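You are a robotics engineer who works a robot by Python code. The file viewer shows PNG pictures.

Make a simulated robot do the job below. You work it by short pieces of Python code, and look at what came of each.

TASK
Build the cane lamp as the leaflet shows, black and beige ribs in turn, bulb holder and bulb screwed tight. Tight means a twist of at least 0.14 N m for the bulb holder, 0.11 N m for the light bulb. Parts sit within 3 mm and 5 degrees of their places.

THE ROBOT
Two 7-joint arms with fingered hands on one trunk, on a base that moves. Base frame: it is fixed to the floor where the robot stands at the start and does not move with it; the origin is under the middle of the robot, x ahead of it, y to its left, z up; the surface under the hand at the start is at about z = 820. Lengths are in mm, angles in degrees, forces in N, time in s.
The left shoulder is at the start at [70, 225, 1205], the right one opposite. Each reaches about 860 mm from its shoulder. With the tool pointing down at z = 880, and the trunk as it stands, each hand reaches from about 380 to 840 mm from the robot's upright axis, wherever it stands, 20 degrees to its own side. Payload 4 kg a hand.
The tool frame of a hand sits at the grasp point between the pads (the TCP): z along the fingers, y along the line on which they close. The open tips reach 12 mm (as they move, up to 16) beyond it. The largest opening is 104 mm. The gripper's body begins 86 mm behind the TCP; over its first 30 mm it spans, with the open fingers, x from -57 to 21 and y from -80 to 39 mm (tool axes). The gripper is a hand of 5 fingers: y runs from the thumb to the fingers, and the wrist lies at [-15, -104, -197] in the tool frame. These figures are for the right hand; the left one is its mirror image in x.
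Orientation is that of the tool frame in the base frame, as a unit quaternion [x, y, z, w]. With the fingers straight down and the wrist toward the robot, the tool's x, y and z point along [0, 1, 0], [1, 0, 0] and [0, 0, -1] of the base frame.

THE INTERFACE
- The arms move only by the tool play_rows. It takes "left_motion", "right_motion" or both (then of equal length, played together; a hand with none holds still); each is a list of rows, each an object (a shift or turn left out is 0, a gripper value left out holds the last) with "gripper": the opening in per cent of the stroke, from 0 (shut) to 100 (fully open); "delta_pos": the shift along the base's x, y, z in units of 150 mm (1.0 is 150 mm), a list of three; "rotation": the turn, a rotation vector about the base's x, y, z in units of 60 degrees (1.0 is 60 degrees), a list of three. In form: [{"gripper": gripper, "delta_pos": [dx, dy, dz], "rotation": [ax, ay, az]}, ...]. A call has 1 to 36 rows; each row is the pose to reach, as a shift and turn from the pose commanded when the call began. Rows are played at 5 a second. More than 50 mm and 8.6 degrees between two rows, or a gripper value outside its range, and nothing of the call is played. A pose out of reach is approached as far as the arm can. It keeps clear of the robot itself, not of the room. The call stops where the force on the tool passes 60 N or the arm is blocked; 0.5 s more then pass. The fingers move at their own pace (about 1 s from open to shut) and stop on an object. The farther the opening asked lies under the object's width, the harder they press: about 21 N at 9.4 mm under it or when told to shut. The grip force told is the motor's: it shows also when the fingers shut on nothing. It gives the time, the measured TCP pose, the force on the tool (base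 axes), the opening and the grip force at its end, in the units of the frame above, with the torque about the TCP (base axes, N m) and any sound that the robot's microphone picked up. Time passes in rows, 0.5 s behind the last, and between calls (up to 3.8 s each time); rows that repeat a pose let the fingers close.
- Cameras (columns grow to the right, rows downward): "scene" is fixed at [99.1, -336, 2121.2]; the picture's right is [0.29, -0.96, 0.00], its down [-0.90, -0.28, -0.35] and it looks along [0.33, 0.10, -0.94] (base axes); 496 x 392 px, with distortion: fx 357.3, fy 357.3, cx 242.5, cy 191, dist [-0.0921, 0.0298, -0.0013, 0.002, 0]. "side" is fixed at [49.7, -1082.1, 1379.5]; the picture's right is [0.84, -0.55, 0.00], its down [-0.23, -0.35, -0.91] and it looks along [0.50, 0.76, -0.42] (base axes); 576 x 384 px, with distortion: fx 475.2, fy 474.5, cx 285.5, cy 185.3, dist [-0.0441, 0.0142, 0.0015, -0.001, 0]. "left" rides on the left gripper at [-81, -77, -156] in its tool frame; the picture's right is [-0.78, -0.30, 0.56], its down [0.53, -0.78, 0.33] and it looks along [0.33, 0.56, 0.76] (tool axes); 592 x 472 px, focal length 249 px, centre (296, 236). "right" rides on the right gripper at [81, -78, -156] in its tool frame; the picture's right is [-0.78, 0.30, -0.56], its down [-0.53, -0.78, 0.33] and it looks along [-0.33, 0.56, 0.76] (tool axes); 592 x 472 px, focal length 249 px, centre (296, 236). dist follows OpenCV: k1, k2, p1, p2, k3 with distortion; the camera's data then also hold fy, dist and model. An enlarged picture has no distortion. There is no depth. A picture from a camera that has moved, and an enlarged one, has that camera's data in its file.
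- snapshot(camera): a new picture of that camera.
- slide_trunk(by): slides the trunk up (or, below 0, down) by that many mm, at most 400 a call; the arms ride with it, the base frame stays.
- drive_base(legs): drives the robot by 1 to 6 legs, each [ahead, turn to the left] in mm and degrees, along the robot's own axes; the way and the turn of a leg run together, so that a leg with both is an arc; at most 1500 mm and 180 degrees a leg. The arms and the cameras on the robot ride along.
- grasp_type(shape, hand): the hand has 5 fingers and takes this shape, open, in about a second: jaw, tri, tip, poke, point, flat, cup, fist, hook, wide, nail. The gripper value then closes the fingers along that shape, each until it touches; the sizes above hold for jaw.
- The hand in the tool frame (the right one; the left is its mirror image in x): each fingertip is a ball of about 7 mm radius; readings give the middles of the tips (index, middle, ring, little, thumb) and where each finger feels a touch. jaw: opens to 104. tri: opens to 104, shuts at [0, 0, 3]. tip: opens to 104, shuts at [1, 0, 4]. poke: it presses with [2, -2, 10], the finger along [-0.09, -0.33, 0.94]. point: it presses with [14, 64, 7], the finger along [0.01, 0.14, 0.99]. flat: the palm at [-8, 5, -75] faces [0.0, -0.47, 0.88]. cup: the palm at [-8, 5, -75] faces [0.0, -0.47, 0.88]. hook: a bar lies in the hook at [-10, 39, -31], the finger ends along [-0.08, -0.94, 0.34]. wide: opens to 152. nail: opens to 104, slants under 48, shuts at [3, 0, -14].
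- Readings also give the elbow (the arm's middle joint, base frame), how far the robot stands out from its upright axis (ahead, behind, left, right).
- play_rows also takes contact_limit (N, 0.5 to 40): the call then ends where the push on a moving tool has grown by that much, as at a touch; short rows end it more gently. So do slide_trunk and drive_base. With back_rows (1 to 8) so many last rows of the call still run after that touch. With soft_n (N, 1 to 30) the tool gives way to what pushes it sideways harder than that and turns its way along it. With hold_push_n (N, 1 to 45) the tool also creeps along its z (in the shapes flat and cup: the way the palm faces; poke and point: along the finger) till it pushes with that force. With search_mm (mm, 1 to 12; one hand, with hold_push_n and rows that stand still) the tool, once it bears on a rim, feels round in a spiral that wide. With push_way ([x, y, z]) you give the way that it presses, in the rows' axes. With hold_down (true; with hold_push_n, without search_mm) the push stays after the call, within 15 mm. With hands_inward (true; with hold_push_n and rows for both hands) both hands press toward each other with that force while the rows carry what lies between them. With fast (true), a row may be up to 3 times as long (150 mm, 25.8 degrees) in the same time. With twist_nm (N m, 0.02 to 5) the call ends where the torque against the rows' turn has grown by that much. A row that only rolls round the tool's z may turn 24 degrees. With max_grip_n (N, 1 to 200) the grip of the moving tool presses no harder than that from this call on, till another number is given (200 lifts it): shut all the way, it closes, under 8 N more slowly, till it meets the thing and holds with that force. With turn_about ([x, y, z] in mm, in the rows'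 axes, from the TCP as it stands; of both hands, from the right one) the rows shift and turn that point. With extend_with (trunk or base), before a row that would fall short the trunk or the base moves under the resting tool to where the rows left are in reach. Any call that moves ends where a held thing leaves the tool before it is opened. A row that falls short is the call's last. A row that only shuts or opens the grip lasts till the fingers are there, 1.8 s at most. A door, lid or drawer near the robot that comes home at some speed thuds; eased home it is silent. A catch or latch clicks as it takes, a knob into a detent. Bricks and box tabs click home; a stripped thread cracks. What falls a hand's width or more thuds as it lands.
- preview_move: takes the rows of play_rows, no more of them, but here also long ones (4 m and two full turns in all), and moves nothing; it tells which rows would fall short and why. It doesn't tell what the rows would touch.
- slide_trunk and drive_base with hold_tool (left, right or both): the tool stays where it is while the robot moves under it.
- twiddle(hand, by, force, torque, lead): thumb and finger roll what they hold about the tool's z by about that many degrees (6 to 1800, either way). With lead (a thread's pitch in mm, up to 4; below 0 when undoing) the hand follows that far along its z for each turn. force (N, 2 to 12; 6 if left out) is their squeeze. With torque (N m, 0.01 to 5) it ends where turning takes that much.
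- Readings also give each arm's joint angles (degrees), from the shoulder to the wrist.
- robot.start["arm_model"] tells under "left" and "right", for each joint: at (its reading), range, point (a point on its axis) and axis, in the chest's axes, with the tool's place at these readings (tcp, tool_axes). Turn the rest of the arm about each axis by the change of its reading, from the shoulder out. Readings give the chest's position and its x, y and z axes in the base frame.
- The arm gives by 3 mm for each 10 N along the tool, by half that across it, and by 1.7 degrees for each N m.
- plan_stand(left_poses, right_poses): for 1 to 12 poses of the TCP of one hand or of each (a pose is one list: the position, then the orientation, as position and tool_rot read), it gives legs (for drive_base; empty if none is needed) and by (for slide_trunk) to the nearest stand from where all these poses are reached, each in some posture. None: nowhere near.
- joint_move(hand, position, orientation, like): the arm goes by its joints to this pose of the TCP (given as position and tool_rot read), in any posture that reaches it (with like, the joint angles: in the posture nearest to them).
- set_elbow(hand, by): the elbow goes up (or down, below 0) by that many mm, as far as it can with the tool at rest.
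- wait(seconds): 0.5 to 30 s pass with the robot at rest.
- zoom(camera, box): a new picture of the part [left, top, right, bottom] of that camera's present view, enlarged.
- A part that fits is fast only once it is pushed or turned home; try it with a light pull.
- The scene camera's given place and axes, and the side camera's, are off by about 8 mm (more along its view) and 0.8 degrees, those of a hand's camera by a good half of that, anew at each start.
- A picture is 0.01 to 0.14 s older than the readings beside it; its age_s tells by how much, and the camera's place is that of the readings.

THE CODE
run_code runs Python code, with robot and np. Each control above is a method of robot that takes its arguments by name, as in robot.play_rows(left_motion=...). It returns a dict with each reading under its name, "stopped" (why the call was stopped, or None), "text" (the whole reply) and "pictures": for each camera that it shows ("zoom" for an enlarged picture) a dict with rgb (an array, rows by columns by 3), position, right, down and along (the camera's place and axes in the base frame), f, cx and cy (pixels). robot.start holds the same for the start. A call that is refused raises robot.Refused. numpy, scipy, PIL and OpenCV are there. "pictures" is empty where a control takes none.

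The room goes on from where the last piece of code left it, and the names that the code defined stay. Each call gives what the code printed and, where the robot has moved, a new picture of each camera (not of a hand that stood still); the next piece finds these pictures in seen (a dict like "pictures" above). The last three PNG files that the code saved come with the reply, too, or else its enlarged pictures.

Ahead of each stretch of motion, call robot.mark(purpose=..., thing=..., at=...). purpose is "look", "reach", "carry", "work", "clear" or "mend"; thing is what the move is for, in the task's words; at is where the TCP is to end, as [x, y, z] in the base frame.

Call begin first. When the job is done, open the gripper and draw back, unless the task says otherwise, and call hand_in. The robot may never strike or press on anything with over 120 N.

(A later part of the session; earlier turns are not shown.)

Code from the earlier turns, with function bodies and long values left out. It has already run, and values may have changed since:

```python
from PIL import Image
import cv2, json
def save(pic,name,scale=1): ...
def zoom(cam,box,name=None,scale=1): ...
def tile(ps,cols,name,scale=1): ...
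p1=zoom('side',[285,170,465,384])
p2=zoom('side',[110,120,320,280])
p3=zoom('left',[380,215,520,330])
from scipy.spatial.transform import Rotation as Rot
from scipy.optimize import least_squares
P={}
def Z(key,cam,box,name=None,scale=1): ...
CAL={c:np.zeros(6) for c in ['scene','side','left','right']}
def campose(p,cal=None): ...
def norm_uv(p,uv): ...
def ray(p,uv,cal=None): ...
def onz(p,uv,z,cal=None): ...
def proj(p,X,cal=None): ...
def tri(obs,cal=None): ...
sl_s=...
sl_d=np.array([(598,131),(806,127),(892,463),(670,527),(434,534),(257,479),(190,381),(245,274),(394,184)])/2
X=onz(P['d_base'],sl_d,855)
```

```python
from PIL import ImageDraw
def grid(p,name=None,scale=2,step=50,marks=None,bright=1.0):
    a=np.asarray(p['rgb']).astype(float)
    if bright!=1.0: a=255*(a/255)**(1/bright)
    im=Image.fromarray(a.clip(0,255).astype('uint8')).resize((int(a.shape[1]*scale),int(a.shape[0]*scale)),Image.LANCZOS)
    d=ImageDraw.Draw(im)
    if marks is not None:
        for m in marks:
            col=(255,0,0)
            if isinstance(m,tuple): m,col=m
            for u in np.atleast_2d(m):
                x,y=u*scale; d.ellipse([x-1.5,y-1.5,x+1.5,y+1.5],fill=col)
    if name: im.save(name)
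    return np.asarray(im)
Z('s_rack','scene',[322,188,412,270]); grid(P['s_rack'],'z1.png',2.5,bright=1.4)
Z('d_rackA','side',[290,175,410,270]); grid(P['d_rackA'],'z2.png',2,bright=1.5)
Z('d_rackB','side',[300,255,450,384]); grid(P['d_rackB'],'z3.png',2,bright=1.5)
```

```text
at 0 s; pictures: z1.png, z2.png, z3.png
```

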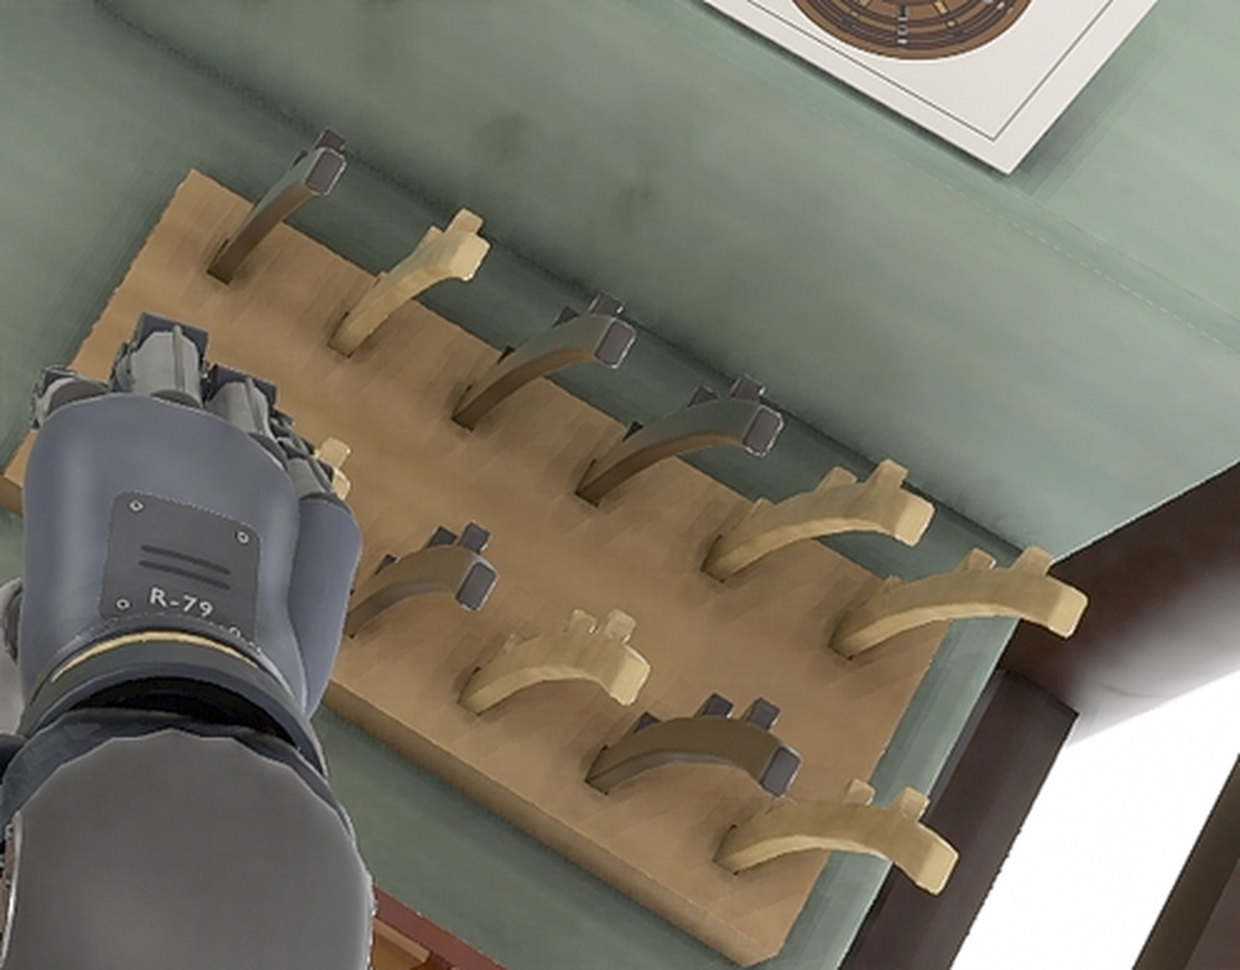

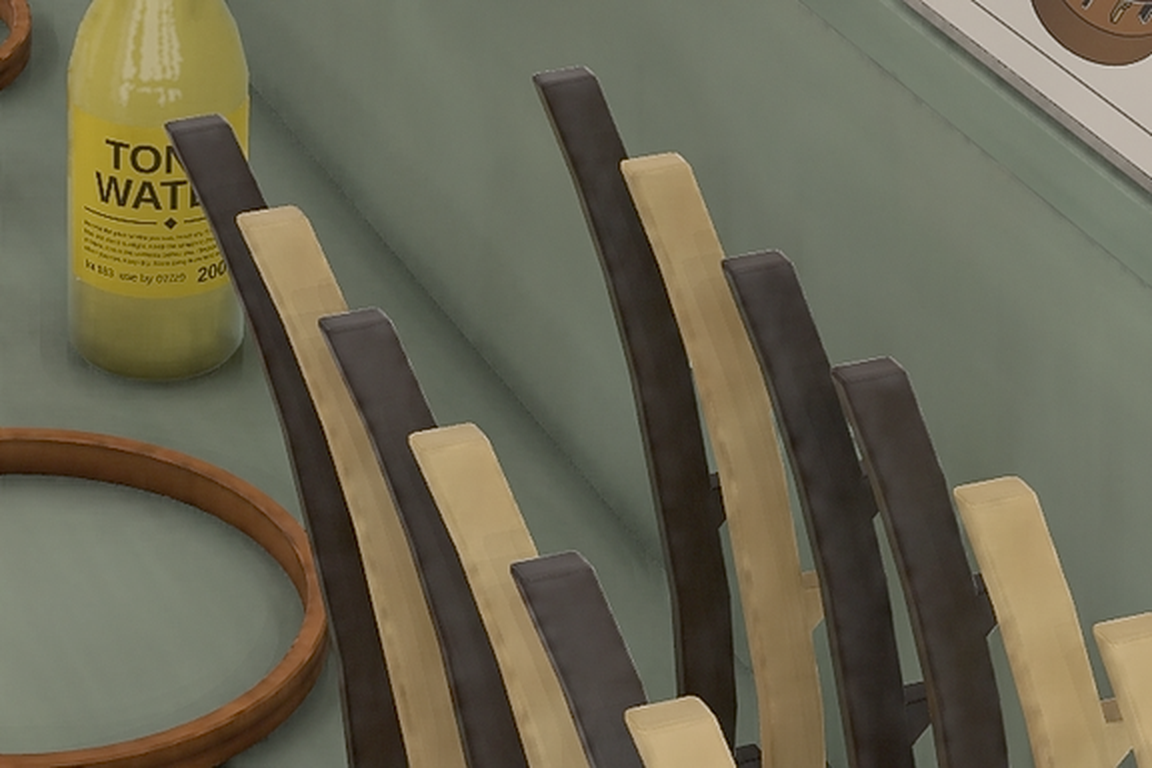

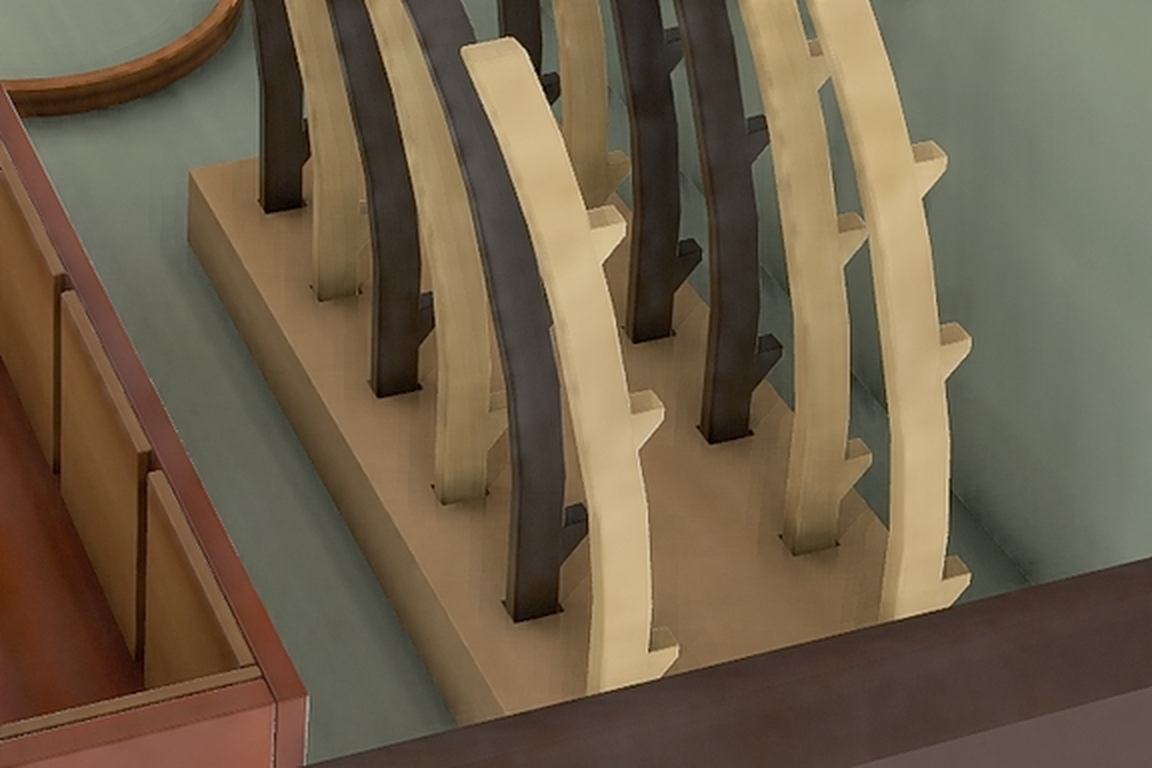

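```python
Z('r_a','right',[0,10,240,260]); grid(P['r_a'],'z1.png',2,bright=1.2)
Z('r_b','right',[90,190,350,400]); grid(P['r_b'],'z2.png',2,bright=1.3)
Z('l_a','left',[290,130,592,370]); grid(P['l_a'],'z3.png',2,bright=1.2)
```

```text
at 0 s; pictures: z1.png, z2.png, z3.png
```

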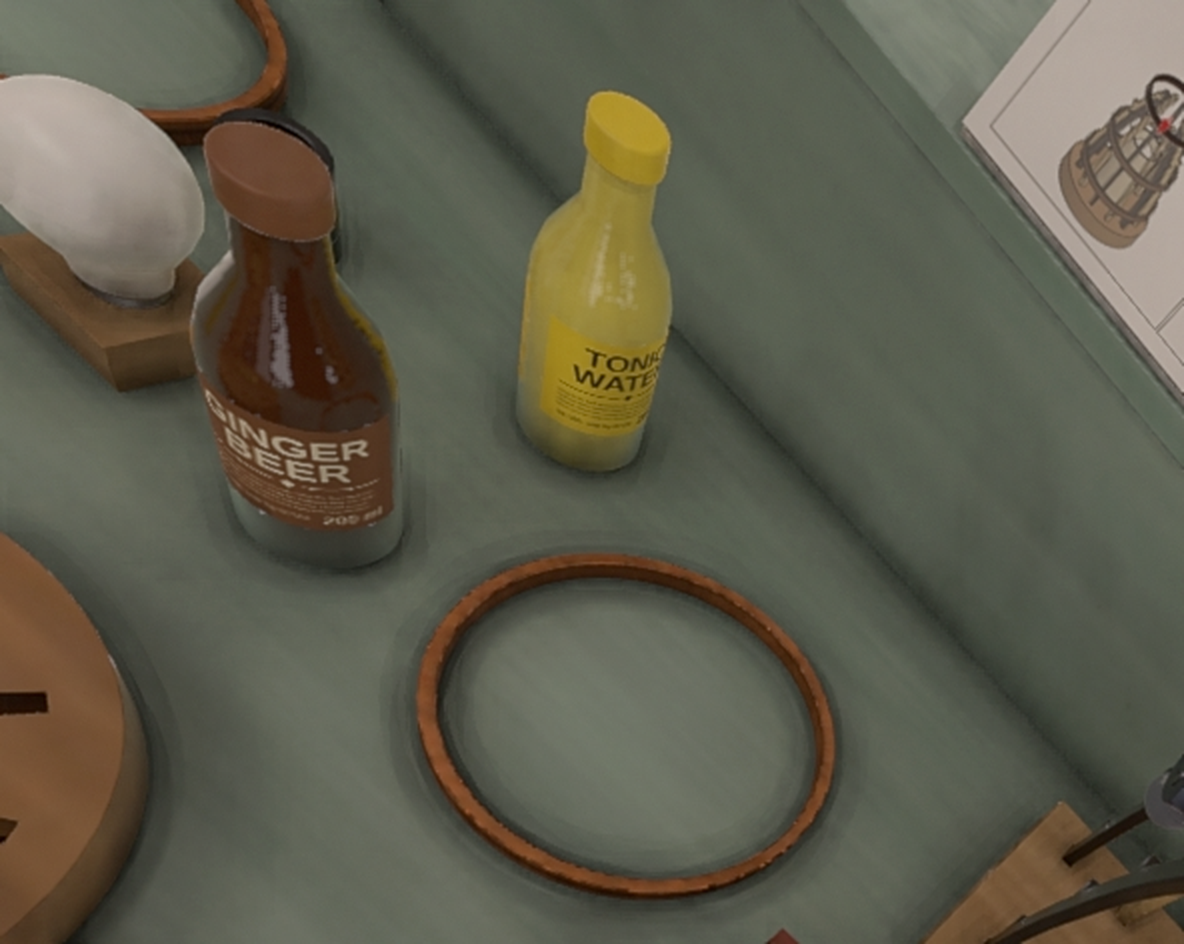

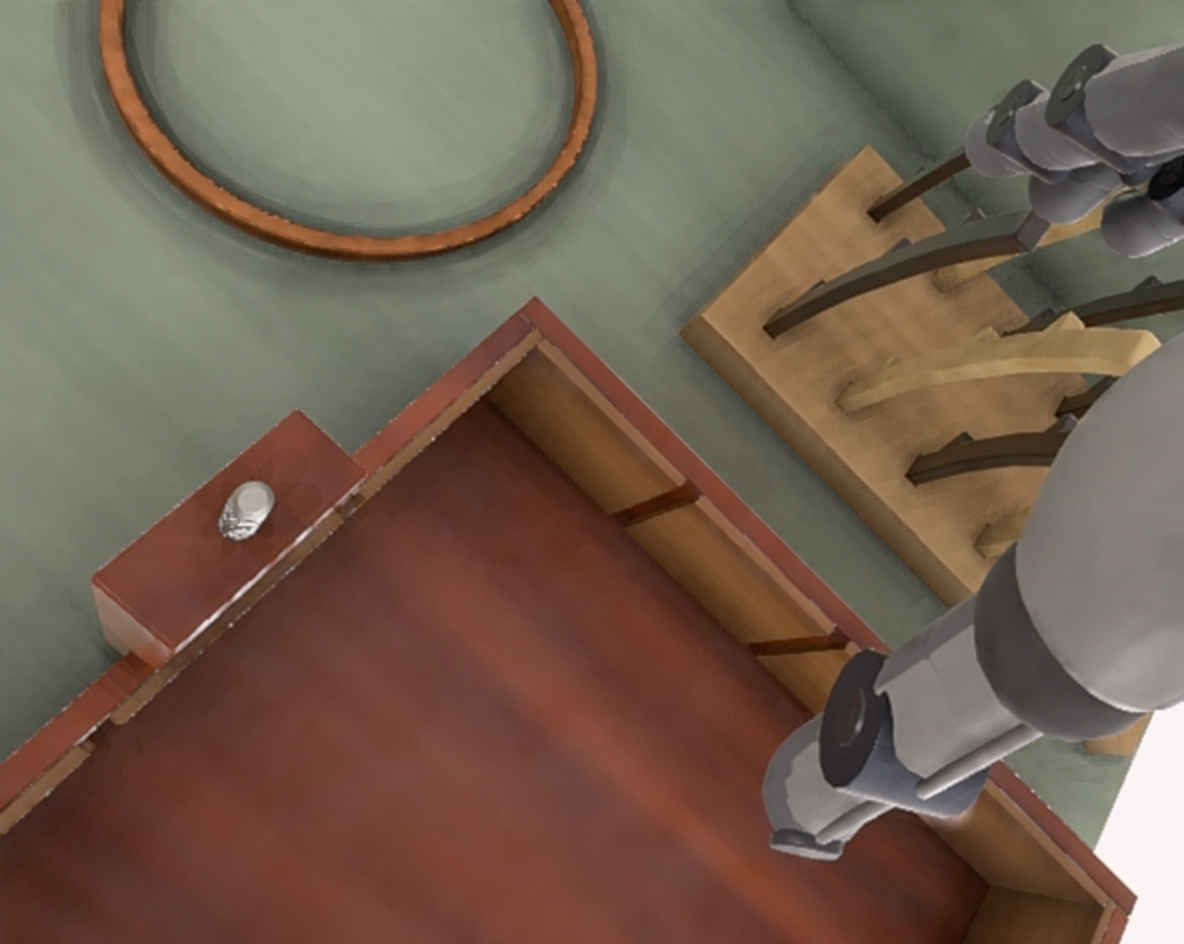

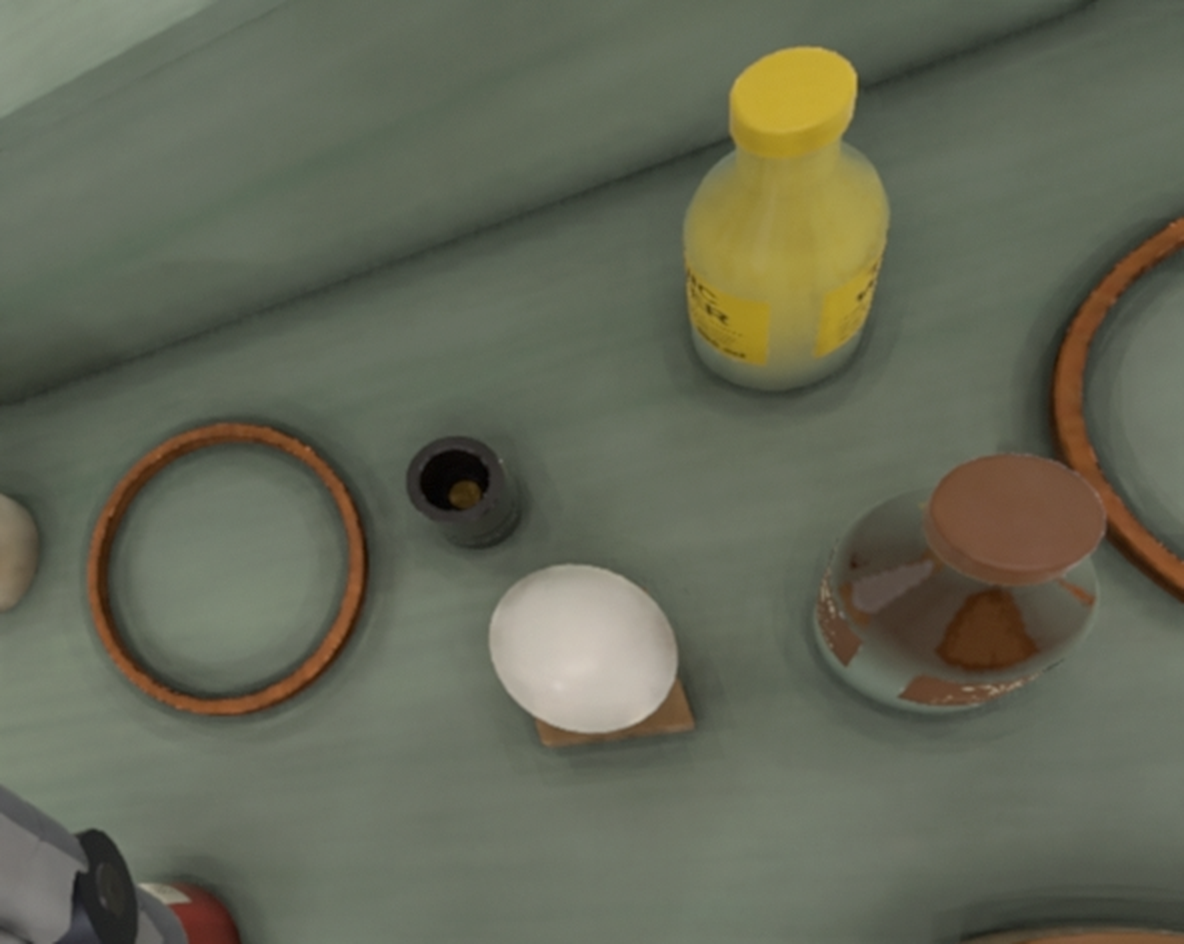

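```python
Z('s_mid','scene',[185,130,295,216]); grid(P['s_mid'],'z1.png',2.5,bright=1.2)
Z('d_mid','side',[200,135,320,235]); grid(P['d_mid'],'z2.png',2,bright=1.3)
Z('s_crate','scene',[255,225,385,345]); grid(P['s_crate'],'z3.png',2.5,bright=1.3)
```

```text
at 0 s; pictures: z1.png, z2.png, z3.png
```

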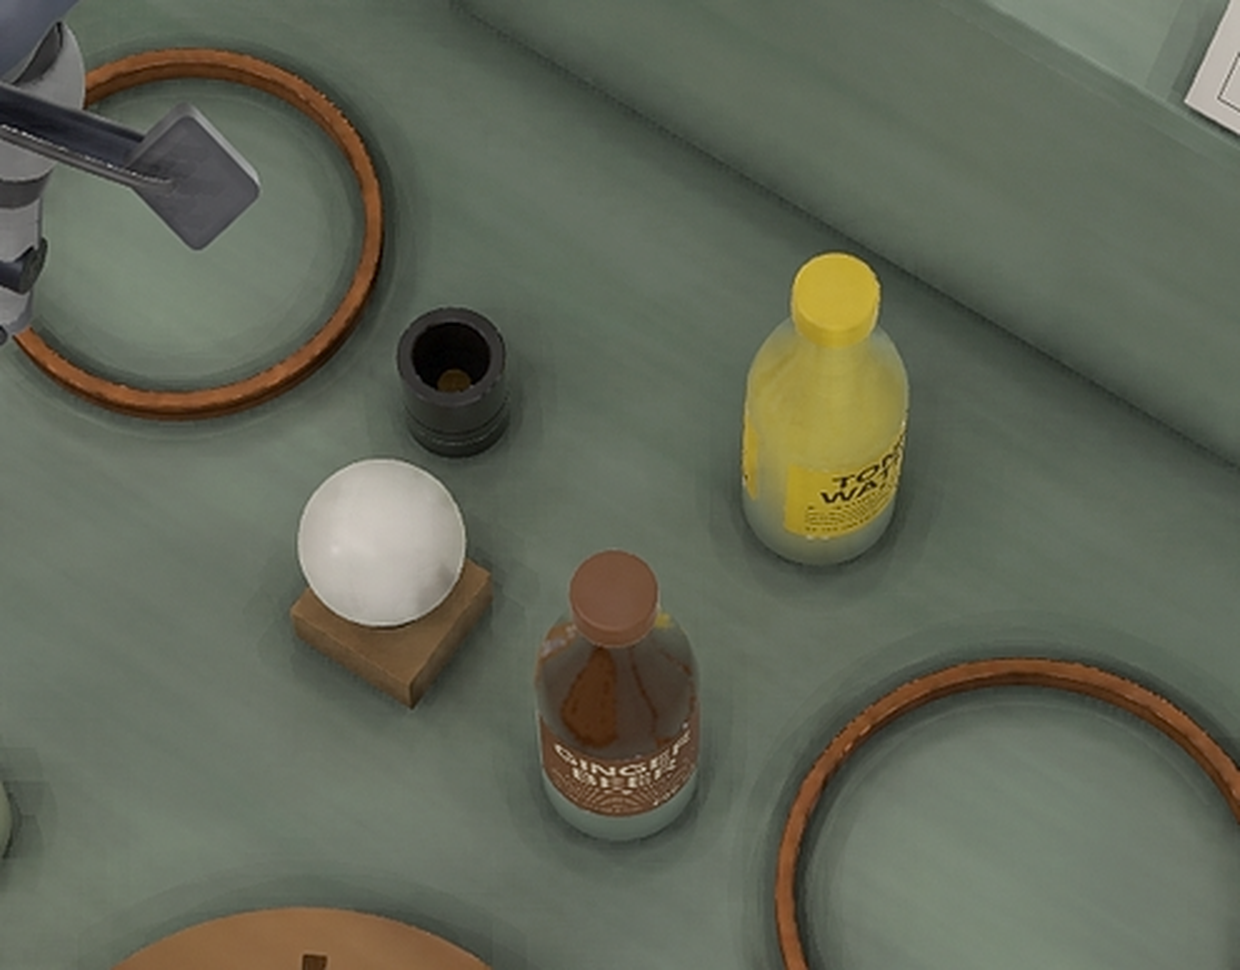

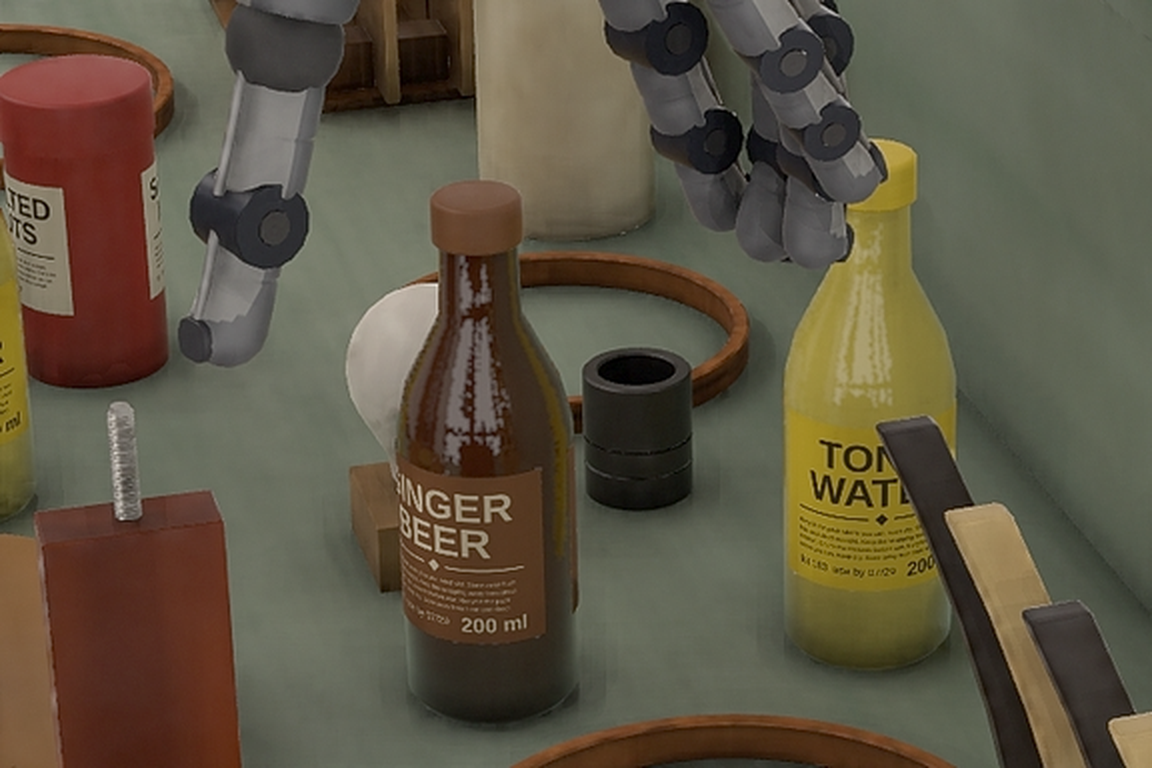

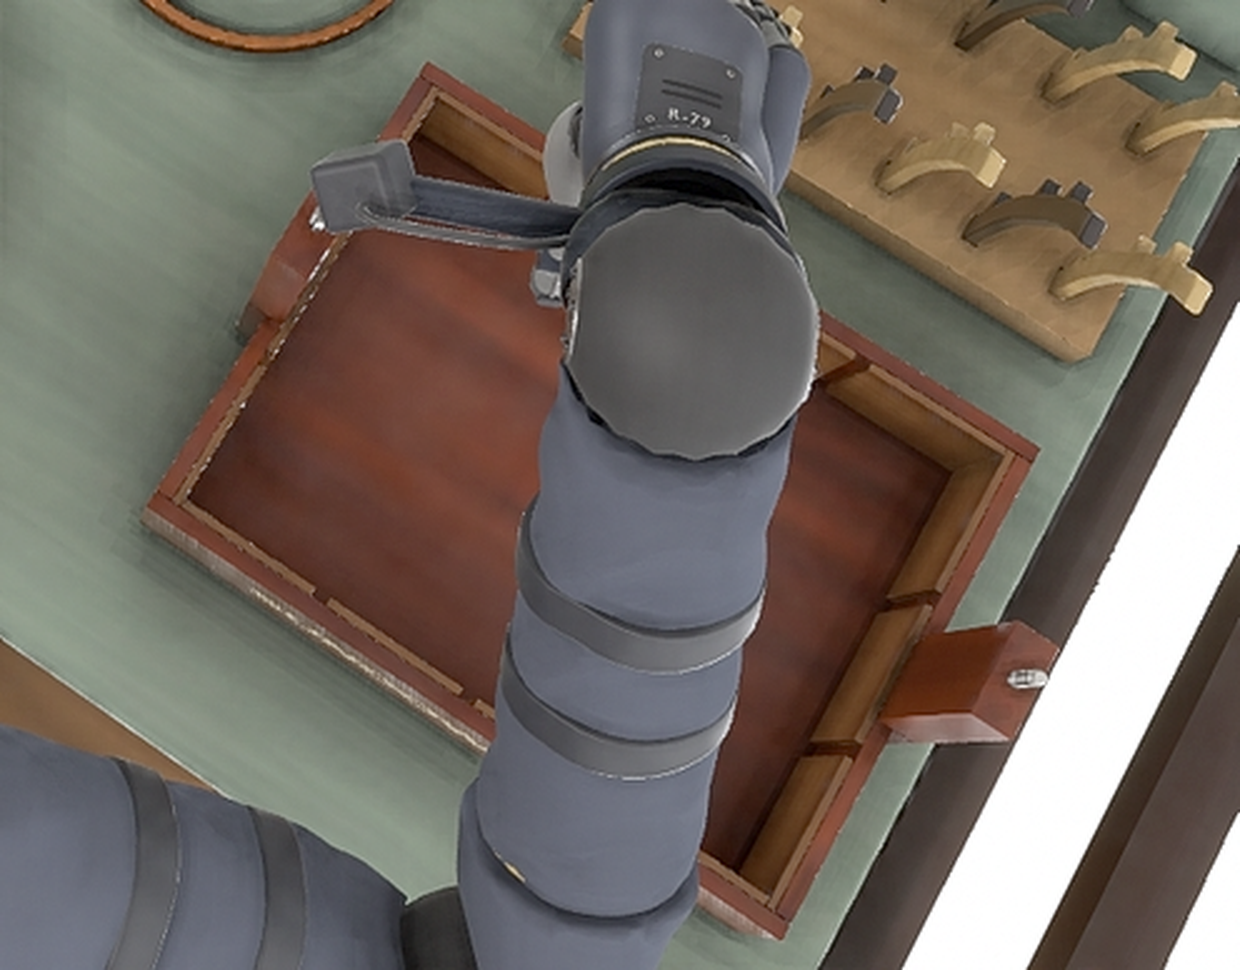

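```python
Z('d_crate','side',[130,235,340,384]); grid(P['d_crate'],'z1.png',2,bright=1.5)
Z('l_b','left',[110,230,440,472]); grid(P['l_b'],'z2.png',2,bright=1.2)
Z('s_left','scene',[50,90,210,230]); grid(P['s_left'],'z3.png',2.5,bright=1.2)
```

```text
at 0 s; pictures: z1.png, z2.png, z3.png
```

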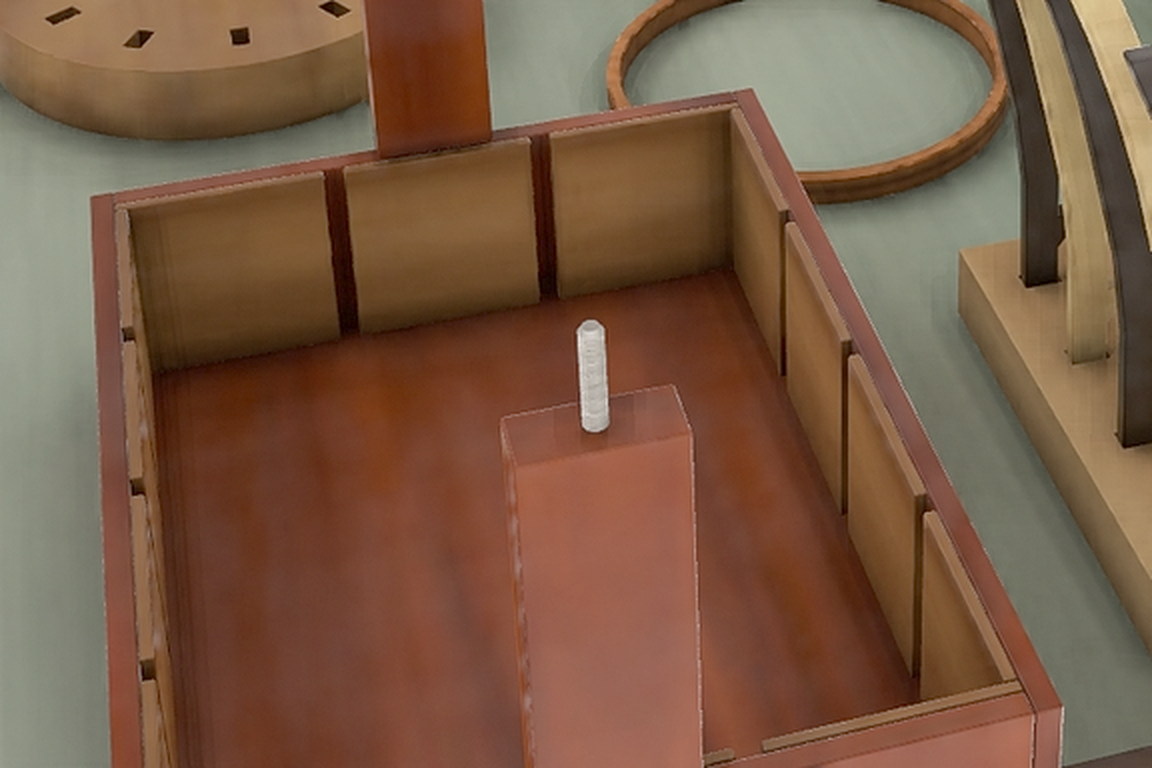

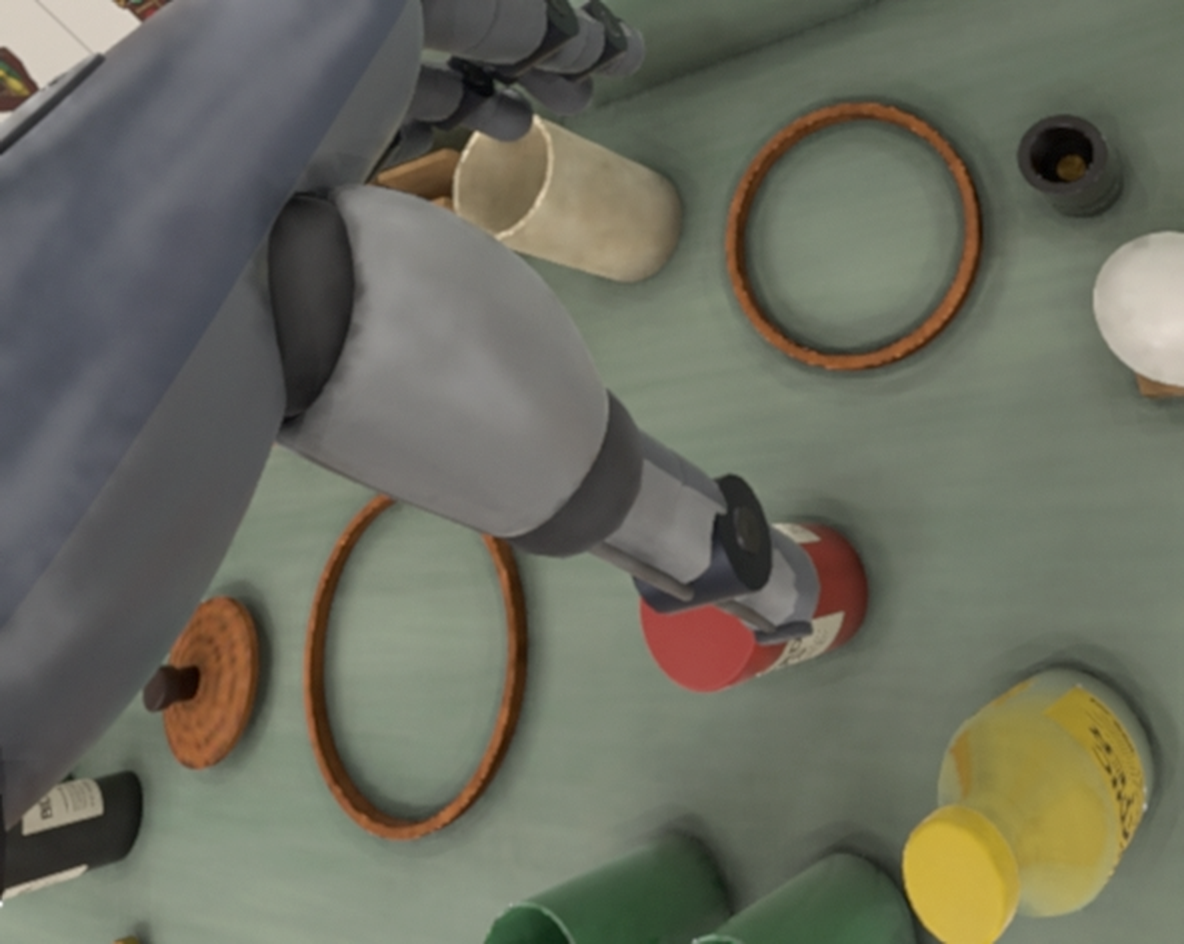

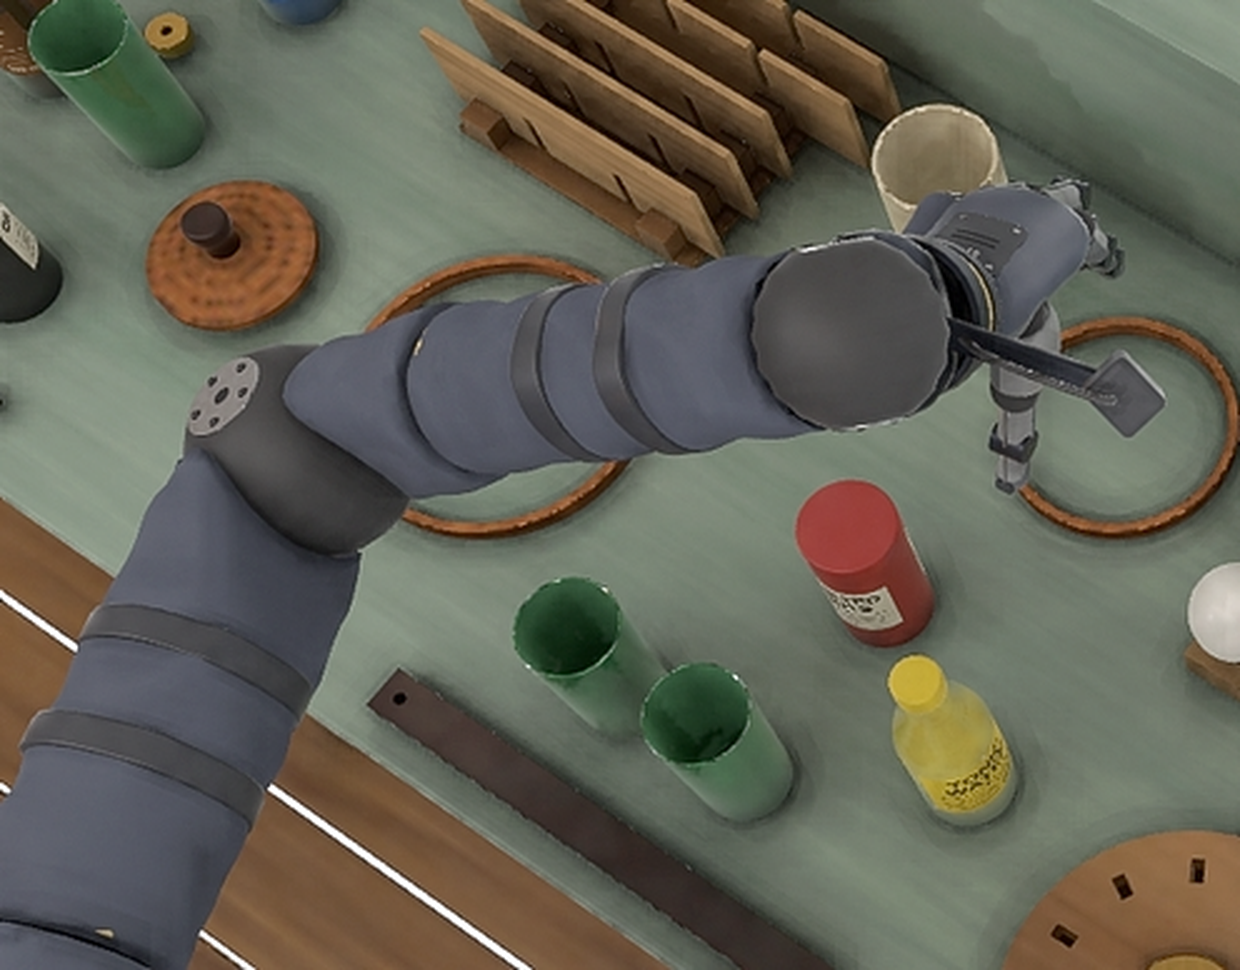

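```python
S0=robot.start
def tipsW(r,h):
    R=Rot.from_quat(r[h+'_tool_rot']).as_matrix(); return np.asarray(r[h+'_position'])+np.asarray(r[h+'_fingertips'])@R.T
print(proj(P['d_mid'],tipsW(S0,'right'))*2); print(proj(P['r_b'],tipsW(S0,'right'))*2); print(proj(P['l_b'],tipsW(S0,'left'))*2); print(proj(P['s_left'],tipsW(S0,'left'))*2.5)
OBS=[]  # (point name, picture key, u, v, sigma px)
def ob(name,key,u,v,sc=2,sig=1.0): OBS.append((name,key,u/sc,v/sc,sig))
for i,(u,v) in enumerate(sl_s): ob('slot%d'%i,'s_base',u,v,1,.6)
for i,(u,v) in zip([10,11,3,4,5,6,7,8,9],sl_d): ob('slot%d'%i,'d_base',u,v,1,.6)
for i,(u,v) in zip([11,0,1],[(546,638),(720,368),(1094,265)]): ob('slot%d'%i,'l_base',u,v,2,.8)
ob('nip','s_base',487,356); ob('nip','d_base',622,231)
for n,uv in dict(B1=(324,170),B2=(468,257),B3=(615,342),B4=(762,430),B5=(914,520),B6=(1068,612),F3=(477,585),F4=(630,680),F5=(779,771),F6=(937,868),rackBL=(192,168),rackFL=(2,472)).items(): ob(n,'s_rack',*uv,2.5)
for n,uv in dict(B1=(562,74),B2=(652,160),B3=(754,258),B4=(865,365),B5=(990,486),F1=(194,121),F2=(268,213),F3=(352,316),F4=(443,432),F5=(546,560),F6=(666,706)).items(): ob(n,'d_rackA',*uv)
ob('rackFL','d_rackB',189,170); ob('rackFL','r_b',701,316); ob('rackBL','r_b',868,144); ob('F1','r_b',1032,230)
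ob('capY','r_a',628,122); ob('capY','l_a',794,89); ob('capY','s_mid',836,292,2.5); ob('capY','d_mid',878,155,2,2)
ob('capG','r_a',268,163); ob('capG','l_a',1016,510); ob('capG','s_mid',614,590,2.5); ob('capG','d_mid',476,198)
ob('hold','l_a',455,475); ob('hold','s_mid',451,356,2.5); ob('hold','d_mid',637,370); ob('hold','l_b',1062,154)
ob('bulb','l_a',580,646,2,2); ob('bulb','s_mid',382,543,2.5)
ob('blk1','r_a',106,347); ob('blk1','s_mid',411,682,2.5); ob('blk1','l_a',694,726);
ob('blk2','s_mid',291,606,2.5); ob('blk2','l_a',542,742); ob('blk2','d_mid',350,467)
ob('leafBL','r_a',962,125); ob('leafBL','s_mid',1185,101,2.5)
ob('crBL','r_b',536,296); ob('crBL','s_crate',427,62,2.5); ob('crBL','d_crate',751,88)
ob('crFL','s_crate',146,506,2.5); ob('crFL','d_crate',91,198)
ob('crBR','s_crate',1039,448,2.5); ob('crBR','d_crate',1063,705); ob('crBR','r_b',1137,899)
ob('boltL','r_b',253,498); ob('boltL','d_mid',120,409)
ob('boltR','s_crate',1040,678,2.5); ob('boltR','d_crate',591,328)
ob('capY2','l_b',953,877); ob('capY2','s_left',915,680,2.5)
ob('red','s_left',848,526,2.5); ob('red','d_mid',74,82); ob('red','l_b',698,630,2,3)
ob('knob','s_left',204,222,2.5); ob('knob','l_b',155,692,2,1.5)
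ob('tube','s_left',936,163,2.5,1.5); ob('tube','l_b',502,178,2,2)
FIX={}
tw=tipsW(S0,'right'); FIX['tR']=(tw[4],1.0); FIX['iR']=(tw[0],1.0); FIX['mR']=(tw[1],1.0);FIX['rR']=(tw[2],1.0);FIX['lR']=(tw[3],1.0)
```

```text
[[712.98 173.8 ]
 [766.07 204.25]
 [808.8  212.23]
 [840.65 145.12]
 [220.4  299.86]]
[[ 987.69  149.3 ]
 [1051.87  192.93]
 [1121.27  229.7 ]
 [1241.95  246.79]
 [ 798.76  788.17]]
[[622.56  48.42]
 [570.22  86.81]
 [515.41 110.9 ]
 [420.37 129.28]
 [773.42 564.39]]
[[1109.04  269.33]
 [1074.16  259.81]
 [1042.95  244.82]
 [1004.33  221.06]
 [1010.54  480.01]]
at 0 s; pictures: none, as the robot has not moved
```

```python
for n,uv in dict(iR=(712,200),mR=(762,230),rR=(812,236),lR=(845,170),tR=(234,330)).items(): ob(n,'d_mid',*uv,2,2.5)
for n,uv in dict(iR=(1000,145),mR=(1062,190),rR=(1135,222),tR=(812,790)).items(): ob(n,'r_b',*uv,2,2.5)
tw=tipsW(S0,'left')
for i,n in enumerate(['iL','mL','rL','lL','tL']): FIX[n]=(tw[i],1.0)
for n,uv in dict(iL=(618,48),mL=(565,85),rL=(505,112),tL=(768,585)).items(): ob(n,'l_b',*uv,2,2.5)
ob('tL','s_left',1012,470,2.5,3)
CAMS=['scene','side','left','right']
PT={}
def bundle(verbose=True,extra=None):
    global CAL
    names=sorted({o[0] for o in OBS})
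    X0=[]
    for n in names:
        o=[(P[k],(u,v)) for m,k,u,v,s in OBS if m==n]
        X0.append(FIX[n][0] if n in FIX else (tri(o)[0] if len(o)>1 else PT.get(n)))
    keys=sorted({o[1] for o in OBS})
    # each hand picture has its own small pose noise (grouped by camera position)
    grp={k:(P[k]['cam'],)+tuple(np.round(P[k]['position'],0)) for k in keys if P[k]['cam'] in('left','right')}
    G=sorted(set(grp.values()))
    x0=np.r_[np.concatenate([CAL[c] for c in CAMS]),np.zeros(6*len(G)),np.ravel(X0)]
    idx={n:i for i,n in enumerate(names)}
    byk={k:[o for o in OBS if o[1]==k] for k in keys}
    def res(x,split=False):
        cal={c:x[6*i:6*i+6] for i,c in enumerate(CAMS)}; g=x[24:24+6*len(G)].reshape(-1,6); X=x[24+6*len(G):].reshape(-1,3); out=[];det=[]
        for k in keys:
            o=byk[k]; cc=dict(cal)
            if k in grp: cc[P[k]['cam']]=cal[P[k]['cam']]+g[G.index(grp[k])]
            e=(proj(P[k],X[[idx[a[0]] for a in o]],cc)-np.array([a[2:4] for a in o]))/np.array([a[4] for a in o])[:,None]
            out.append(e.ravel()); det+=[(a[0],k,ee) for a,ee in zip(o,e)]
        for c in CAMS:
            s=(1 if c in('scene','side') else .55)
            out.append(cal[c][:3]/np.radians(.6*s)); out.append(cal[c][3:]/(np.array([6,6,9])*s))
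        out.append((g/np.r_[np.radians([.08]*3),[.5]*3]).ravel())
        for n,(Xf,s) in FIX.items():
            if n in idx: out.append((X[idx[n]]-Xf)/s)
        sl=np.array([X[idx['slot%d'%i]] for i in range(12)]); out.append((sl[:,2]-sl[:,2].mean())/.1)
        if extra: out.append(extra({n:X[i] for n,i in idx.items()}))
        return det if split else np.concatenate(out)
    s=least_squares(res,x0,loss='soft_l1',f_scale=2,x_scale='jac')
    CAL={c:s.x[6*i:6*i+6] for i,c in enumerate(CAMS)}; X=s.x[24+6*len(G):].reshape(-1,3)
    for n in names: PT[n]=X[idx[n]]
    if verbose:
        for c in CAMS: print(c,np.degrees(CAL[c][:3]),CAL[c][3:])
        print('rms',np.sqrt(np.mean(s.fun**2)))
        for n,k,e in res(s.x,True):
            if np.abs(e).max()>2: print('  big',n,k,e)
    return s
for i in (2,): PT['slot%d'%i]=onz(P['s_base'],sl_s[i],855)
s=bundle()
for n in PT: print(n,PT[n])
```

```text
Traceback (most recent call last):
  File "code12", line 50, in <module>
    s=bundle()
  File "code12", line 21, in bundle
    x0=np.r_[np.concatenate([CAL[c] for c in CAMS]),np.zeros(6*len(G)),np.ravel(X0)]
                                                                       ~~~~~~~~^^^^
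ValueError: setting an array element with a sequence. The requested array has an inhomogeneous shape after 1 dimensions. The detected shape was (52,) + inhomogeneous part.
at 0 s; pictures: none, as the robot has not moved
```

```python
OBS=[o for o in OBS if o[0] not in('F2','B6')]
s=bundle()
for n in PT: print(n,PT[n])
```

```text
scene [-0.1  -0.11 -0.2 ] [ 2.87  1.08 -8.43]
side [ 0.36 -0.01  0.08] [-0.43 -0.41 -3.46]
left [0.13 0.36 0.07] [0.12 0.49 6.5 ]
right [ 0.37 -0.24  0.22] [-1.09  1.5  -0.88]
rms 0.427784712694508
  big blk1 l_a [ 0.31 -2.11]
  big red l_b [ 0.24 -3.6 ]
slot2 [ 394.28 -200.65  851.28]
B1 [ 531.99 -537.98 1053.27]
B2 [ 519.06 -580.49 1053.93]
B3 [ 506.99 -622.95 1053.84]
B4 [ 494.49 -665.02 1054.07]
B5 [ 481.73 -707.59 1054.43]
F1 [ 454.15 -515.62 1053.75]
F3 [ 429.86 -600.14 1054.04]
F4 [ 416.61 -643.18 1054.57]
F5 [ 404.7  -684.67 1054.35]
F6 [ 392.02 -727.75 1055.03]
blk1 [ 526.2  -118.84  841.13]
blk2 [540.51 -70.64 840.78]
boltL [ 325.64 -400.25 1045.28]
boltR [ 237.6  -696.99 1046.09]
bulb [ 557.45 -101.44  882.49]
capG [ 526.56 -193.8   982.9 ]
capY [ 644.09 -230.23  983.47]
capY2 [436.58  26.21 979.64]
crBL [ 436.54 -435.05  898.15]
crBR [ 350.03 -729.01  898.73]
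crFL [ 212.17 -367.99  896.84]
hold [638.89 -98.09 862.92]
iL [ 620.94  -31.5  1121.97]
iR [ 431.21 -477.88 1097.45]
knob [617.13 579.23 870.43]
lR [ 430.63 -526.81 1119.67]
leafBL [ 715.44 -319.23 1031.69]
mL [ 621.23  -13.99 1121.8 ]
mR [ 432.71 -495.39 1096.05]
nip [ 337.94 -142.82  869.78]
rL [ 622.86    2.37 1125.04]
rR [ 433.31 -511.87 1100.1 ]
rackBL [ 604.06 -534.62  845.62]
rackFL [ 485.48 -499.23  845.27]
red [524.79 110.63 928.74]
slot0 [ 416.11 -122.88  851.28]
slot1 [ 415.71 -164.67  851.28]
slot10 [359.45 -65.18 851.29]
slot11 [395.53 -86.47 851.27]
slot3 [ 358.01 -221.37  851.28]
slot4 [ 316.15 -220.63  851.29]
slot5 [ 280.13 -199.39  851.27]
slot6 [ 259.54 -163.2   851.28]
slot7 [ 259.81 -121.11  851.29]
slot8 [281.14 -85.17 851.27]
slot9 [317.35 -64.68 851.28]
tL [ 503.36  -24.63 1122.33]
tR [ 314.41 -484.21 1097.68]
tube [743.83 139.81 949.76]
at 0 s; pictures: none, as the robot has not moved
```

```python
def onplane(p,uv,X0,n):
    t,d=ray(p,uv); X=t+d*(((X0-t)@n)/(d@n))[:,None]; return X
F=np.array([PT[k] for k in ['F1','F3','F4','F5','F6']]); 
ev=(PT['F6']-PT['F1'])+(PT['B5']-PT['B1']); ev[2]=0; ev/=np.linalg.norm(ev); eu=np.array([-ev[1],ev[0],0]); print(eu,ev,np.degrees(np.arctan2(eu[1],eu[0])))
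for k in ['F1','F3','F4','F5','F6','B1','B2','B3','B4','B5','rackFL','rackBL','crBL','crBR','crFL','boltL','boltR','leafBL']: print(k,PT[k]@eu,PT[k]@ev,PT[k][2])
def prof(key,pts,top,sc=2):
    X=onplane(P[key],np.array(pts)/sc,PT[top]+ev*3,ev); print(np.c_[(X-PT[top])@eu,X[:,2]])
print('F6 outer'); prof('d_rackB',[(525,52),(560,130),(592,228),(626,222),(626,232),(603,266),(632,415),(664,408),(664,418),(641,450),(651,560),(651,652),(679,650),(679,660),(660,682)],'F6')
print('F6 inner'); prof('d_rackB',[(470,62),(512,170),(555,290),(580,420),(596,550),(594,690)],'F6')
print('F5 foot'); prof('d_rackB',[(515,622),(557,615),(565,608),(502,603)],'F5')
print('table', onplane(P['d_rackB'],np.array([(188,242)])/2,PT['rackFL'],ev))
Z('d_F6','side',[350,255,446,384]); grid(P['d_F6'],'z1.png',2,bright=1.2)
```

```text
[ 0.96 -0.28  0.  ] [-0.28 -0.96  0.  ] -16.405188532478043
F1 581.2890643503165 366.3616955786358 1053.7470918403121
F3 581.8587174829914 454.30550142216623 1054.044899555896
F4 581.2980509097763 499.33856196127607 1054.5666504069002
F5 581.5975459875311 542.4919073843254 1054.3473120751598
F6 581.6023792894886 587.4036188525131 1055.0282329454697
B1 662.2721240881388 365.82388240543344 1053.2744675102658
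B2 661.8723998280971 410.26308122141336 1053.9331483387507
B3 662.2834122969965 454.40080908043893 1053.8414762962843
B4 662.1801341740995 498.2886312707547 1054.0657002247262
B5 661.9588091489667 542.7295025137408 1054.4324138692045
rackFL 606.7098736104595 341.7979545468338 845.274879806718
rackBL 730.4618307657835 342.2506380840458 845.6165023996817
crBL 541.634664111873 294.0500796108738 898.1450901565156
crBR 541.6763375111381 600.4739231680279 898.7285879248698
crFL 307.46281955814004 293.08070679025354 896.8447428658262
boltL 425.42172451258386 291.9812387397587 1045.2803453224121
boltR 424.7761296821524 601.5053266387702 1046.088943471817
leafBL 776.477832900376 104.17505439592702 1031.6891642841965
F6 outer
[[   6.45 1053.85]
 [  16.26 1032.25]
 [  26.22 1004.5 ]
 [  34.43 1004.27]
 [  34.69 1001.54]
 [  29.86  993.46]
 [  41.16  949.07]
 [  49.24  949.05]
 [  49.55  946.07]
 [  44.5   938.04]
 [  50.47  903.47]
 [  53.4   873.87]
 [  61.04  872.25]
 [  61.38  868.94]
 [  56.87  863.21]]
F6 inner
[[  -6.02 1053.85]
 [   5.71 1024.21]
 [  18.61  989.56]
 [  27.98  950.99]
 [  35.57  910.66]
 [  39.03  866.03]]
F5 foot
[[ 41.51 844.03]
 [ 53.47 842.95]
 [ 55.59 844.72]
 [ 37.3  851.67]]
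table [[ 485.78 -499.32  817.03]]
at 0 s; pictures: z1.png
```

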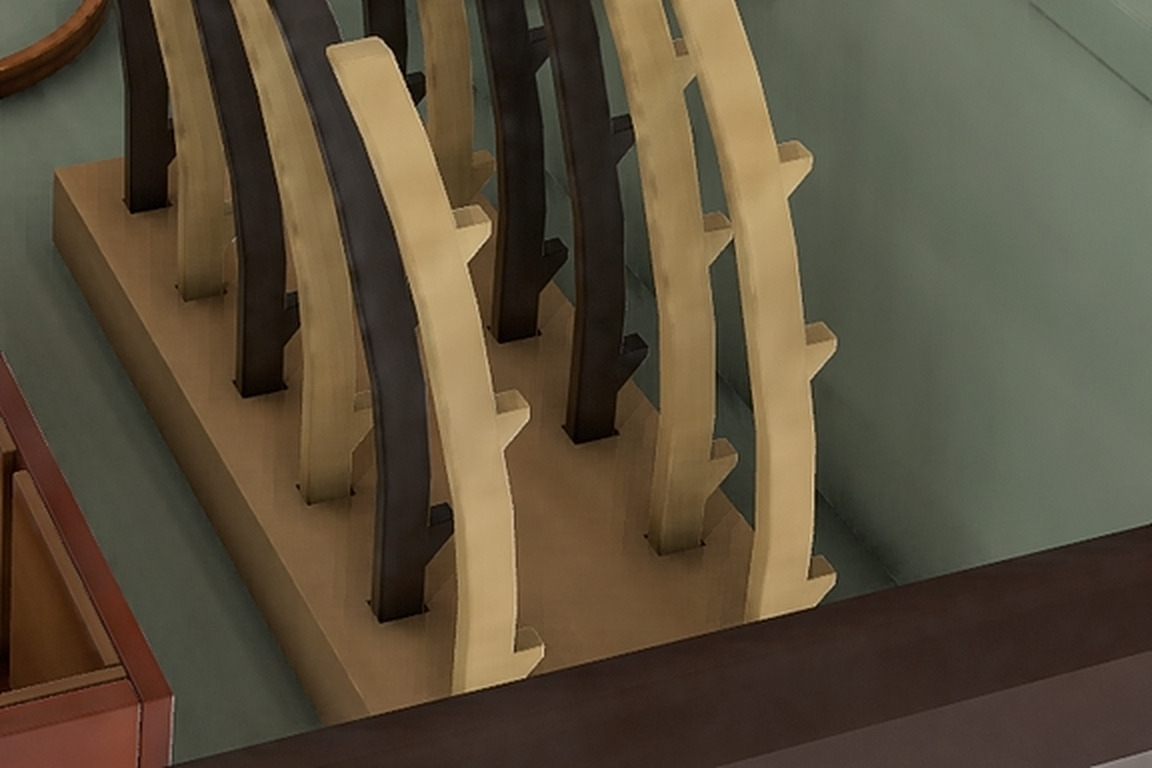

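```python
def fitcirc(X):
    A=np.c_[2*X[:,:2],np.ones(len(X))]; s=np.linalg.lstsq(A,(X[:,:2]**2).sum(1),rcond=None)[0]; r=np.sqrt(s[2]+s[0]**2+s[1]**2)
    return s[:2],r,np.std(np.linalg.norm(X[:,:2]-s[:2],axis=1))
def circ(c,r,z,n=60):
    a=np.linspace(0,2*np.pi,n,endpoint=False); return np.c_[c[0]+r*np.cos(a),c[1]+r*np.sin(a),np.full(n,z)]
Z('s_rm','scene',[238,178,321,243]); Z('d_rm','side',[232,214,328,278]); Z('s_rs','scene',[160,112,243,177]); Z('s_cap','scene',[50,100,133,175])
Z('d_far','side',[140,105,236,169]); Z('d_tube','side',[215,115,311,179])
tile([grid(P[k],None,1.5,bright=1.3) for k in ['s_rm','s_cap']],2,'z1.png')
grid(P['d_rm'],'z2.png',2,bright=1.4)
tile([grid(P[k],None,1.5,bright=1.4) for k in ['d_far','d_tube']],2,'z3.png')
# slot size and depth from the left camera
c=onz(P['l_base'],np.array([(483,570),(622,644),(611,708),(469,632)])/2,851.3); print(c,np.linalg.norm(c-np.roll(c,1,0),axis=1))
for z in (835,830,827,824,821): print(z,onz(P['l_base'],np.array([(586,656)])/2,z), onz(P['l_base'],np.array([(1111,302)])/2,z),onz(P['l_base'],np.array([(726,404),(766,376)])/2,z).ravel())
print(onz(P['l_base'],np.array([(1170,334),(752,439),(805,406)])/2,851.3))
print('edge',onz(P['s_base'],np.array([(0,570),(220,722)])/2,817)@np.c_[eu,ev])
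print('wall',onz(P['s_mid'],np.array([(460,8),(1235,465)])/2.5,817)@np.c_[eu,ev])
```

```text
[[403.37 -84.4  851.3 ]
 [393.28 -93.82 851.3 ]
 [387.8  -88.39 851.3 ]
 [397.93 -78.66 851.3 ]] [ 7.91 13.81  7.71 14.05]
835 [[389.35 -88.71 835.  ]] [[ 409.17 -165.68  835.  ]] [ 409.73 -121.44  835.    411.33 -127.54  835.  ]
830 [[388.23 -88.52 830.  ]] [[ 408.27 -166.37  830.  ]] [ 408.84 -121.62  830.    410.46 -127.8   830.  ]
827 [[387.56 -88.41 827.  ]] [[ 407.73 -166.78  827.  ]] [ 408.31 -121.73  827.    409.94 -127.95  827.  ]
824 [[386.89 -88.3  824.  ]] [[ 407.19 -167.19  824.  ]] [ 407.77 -121.84  824.    409.41 -128.1   824.  ]
821 [[386.21 -88.18 821.  ]] [[ 406.66 -167.6   821.  ]] [ 407.24 -121.95  821.    408.89 -128.25  821.  ]
[[ 407.89 -166.2   851.3 ]
 [ 408.75 -120.9   851.3 ]
 [ 410.42 -128.33  851.3 ]]
edge [[230.28 -57.28]
 [230.9   29.09]]
wall [[ 775.11 -178.48]
 [ 776.25  156.19]]
at 0 s; pictures: z1.png, z2.png, z3.png
```

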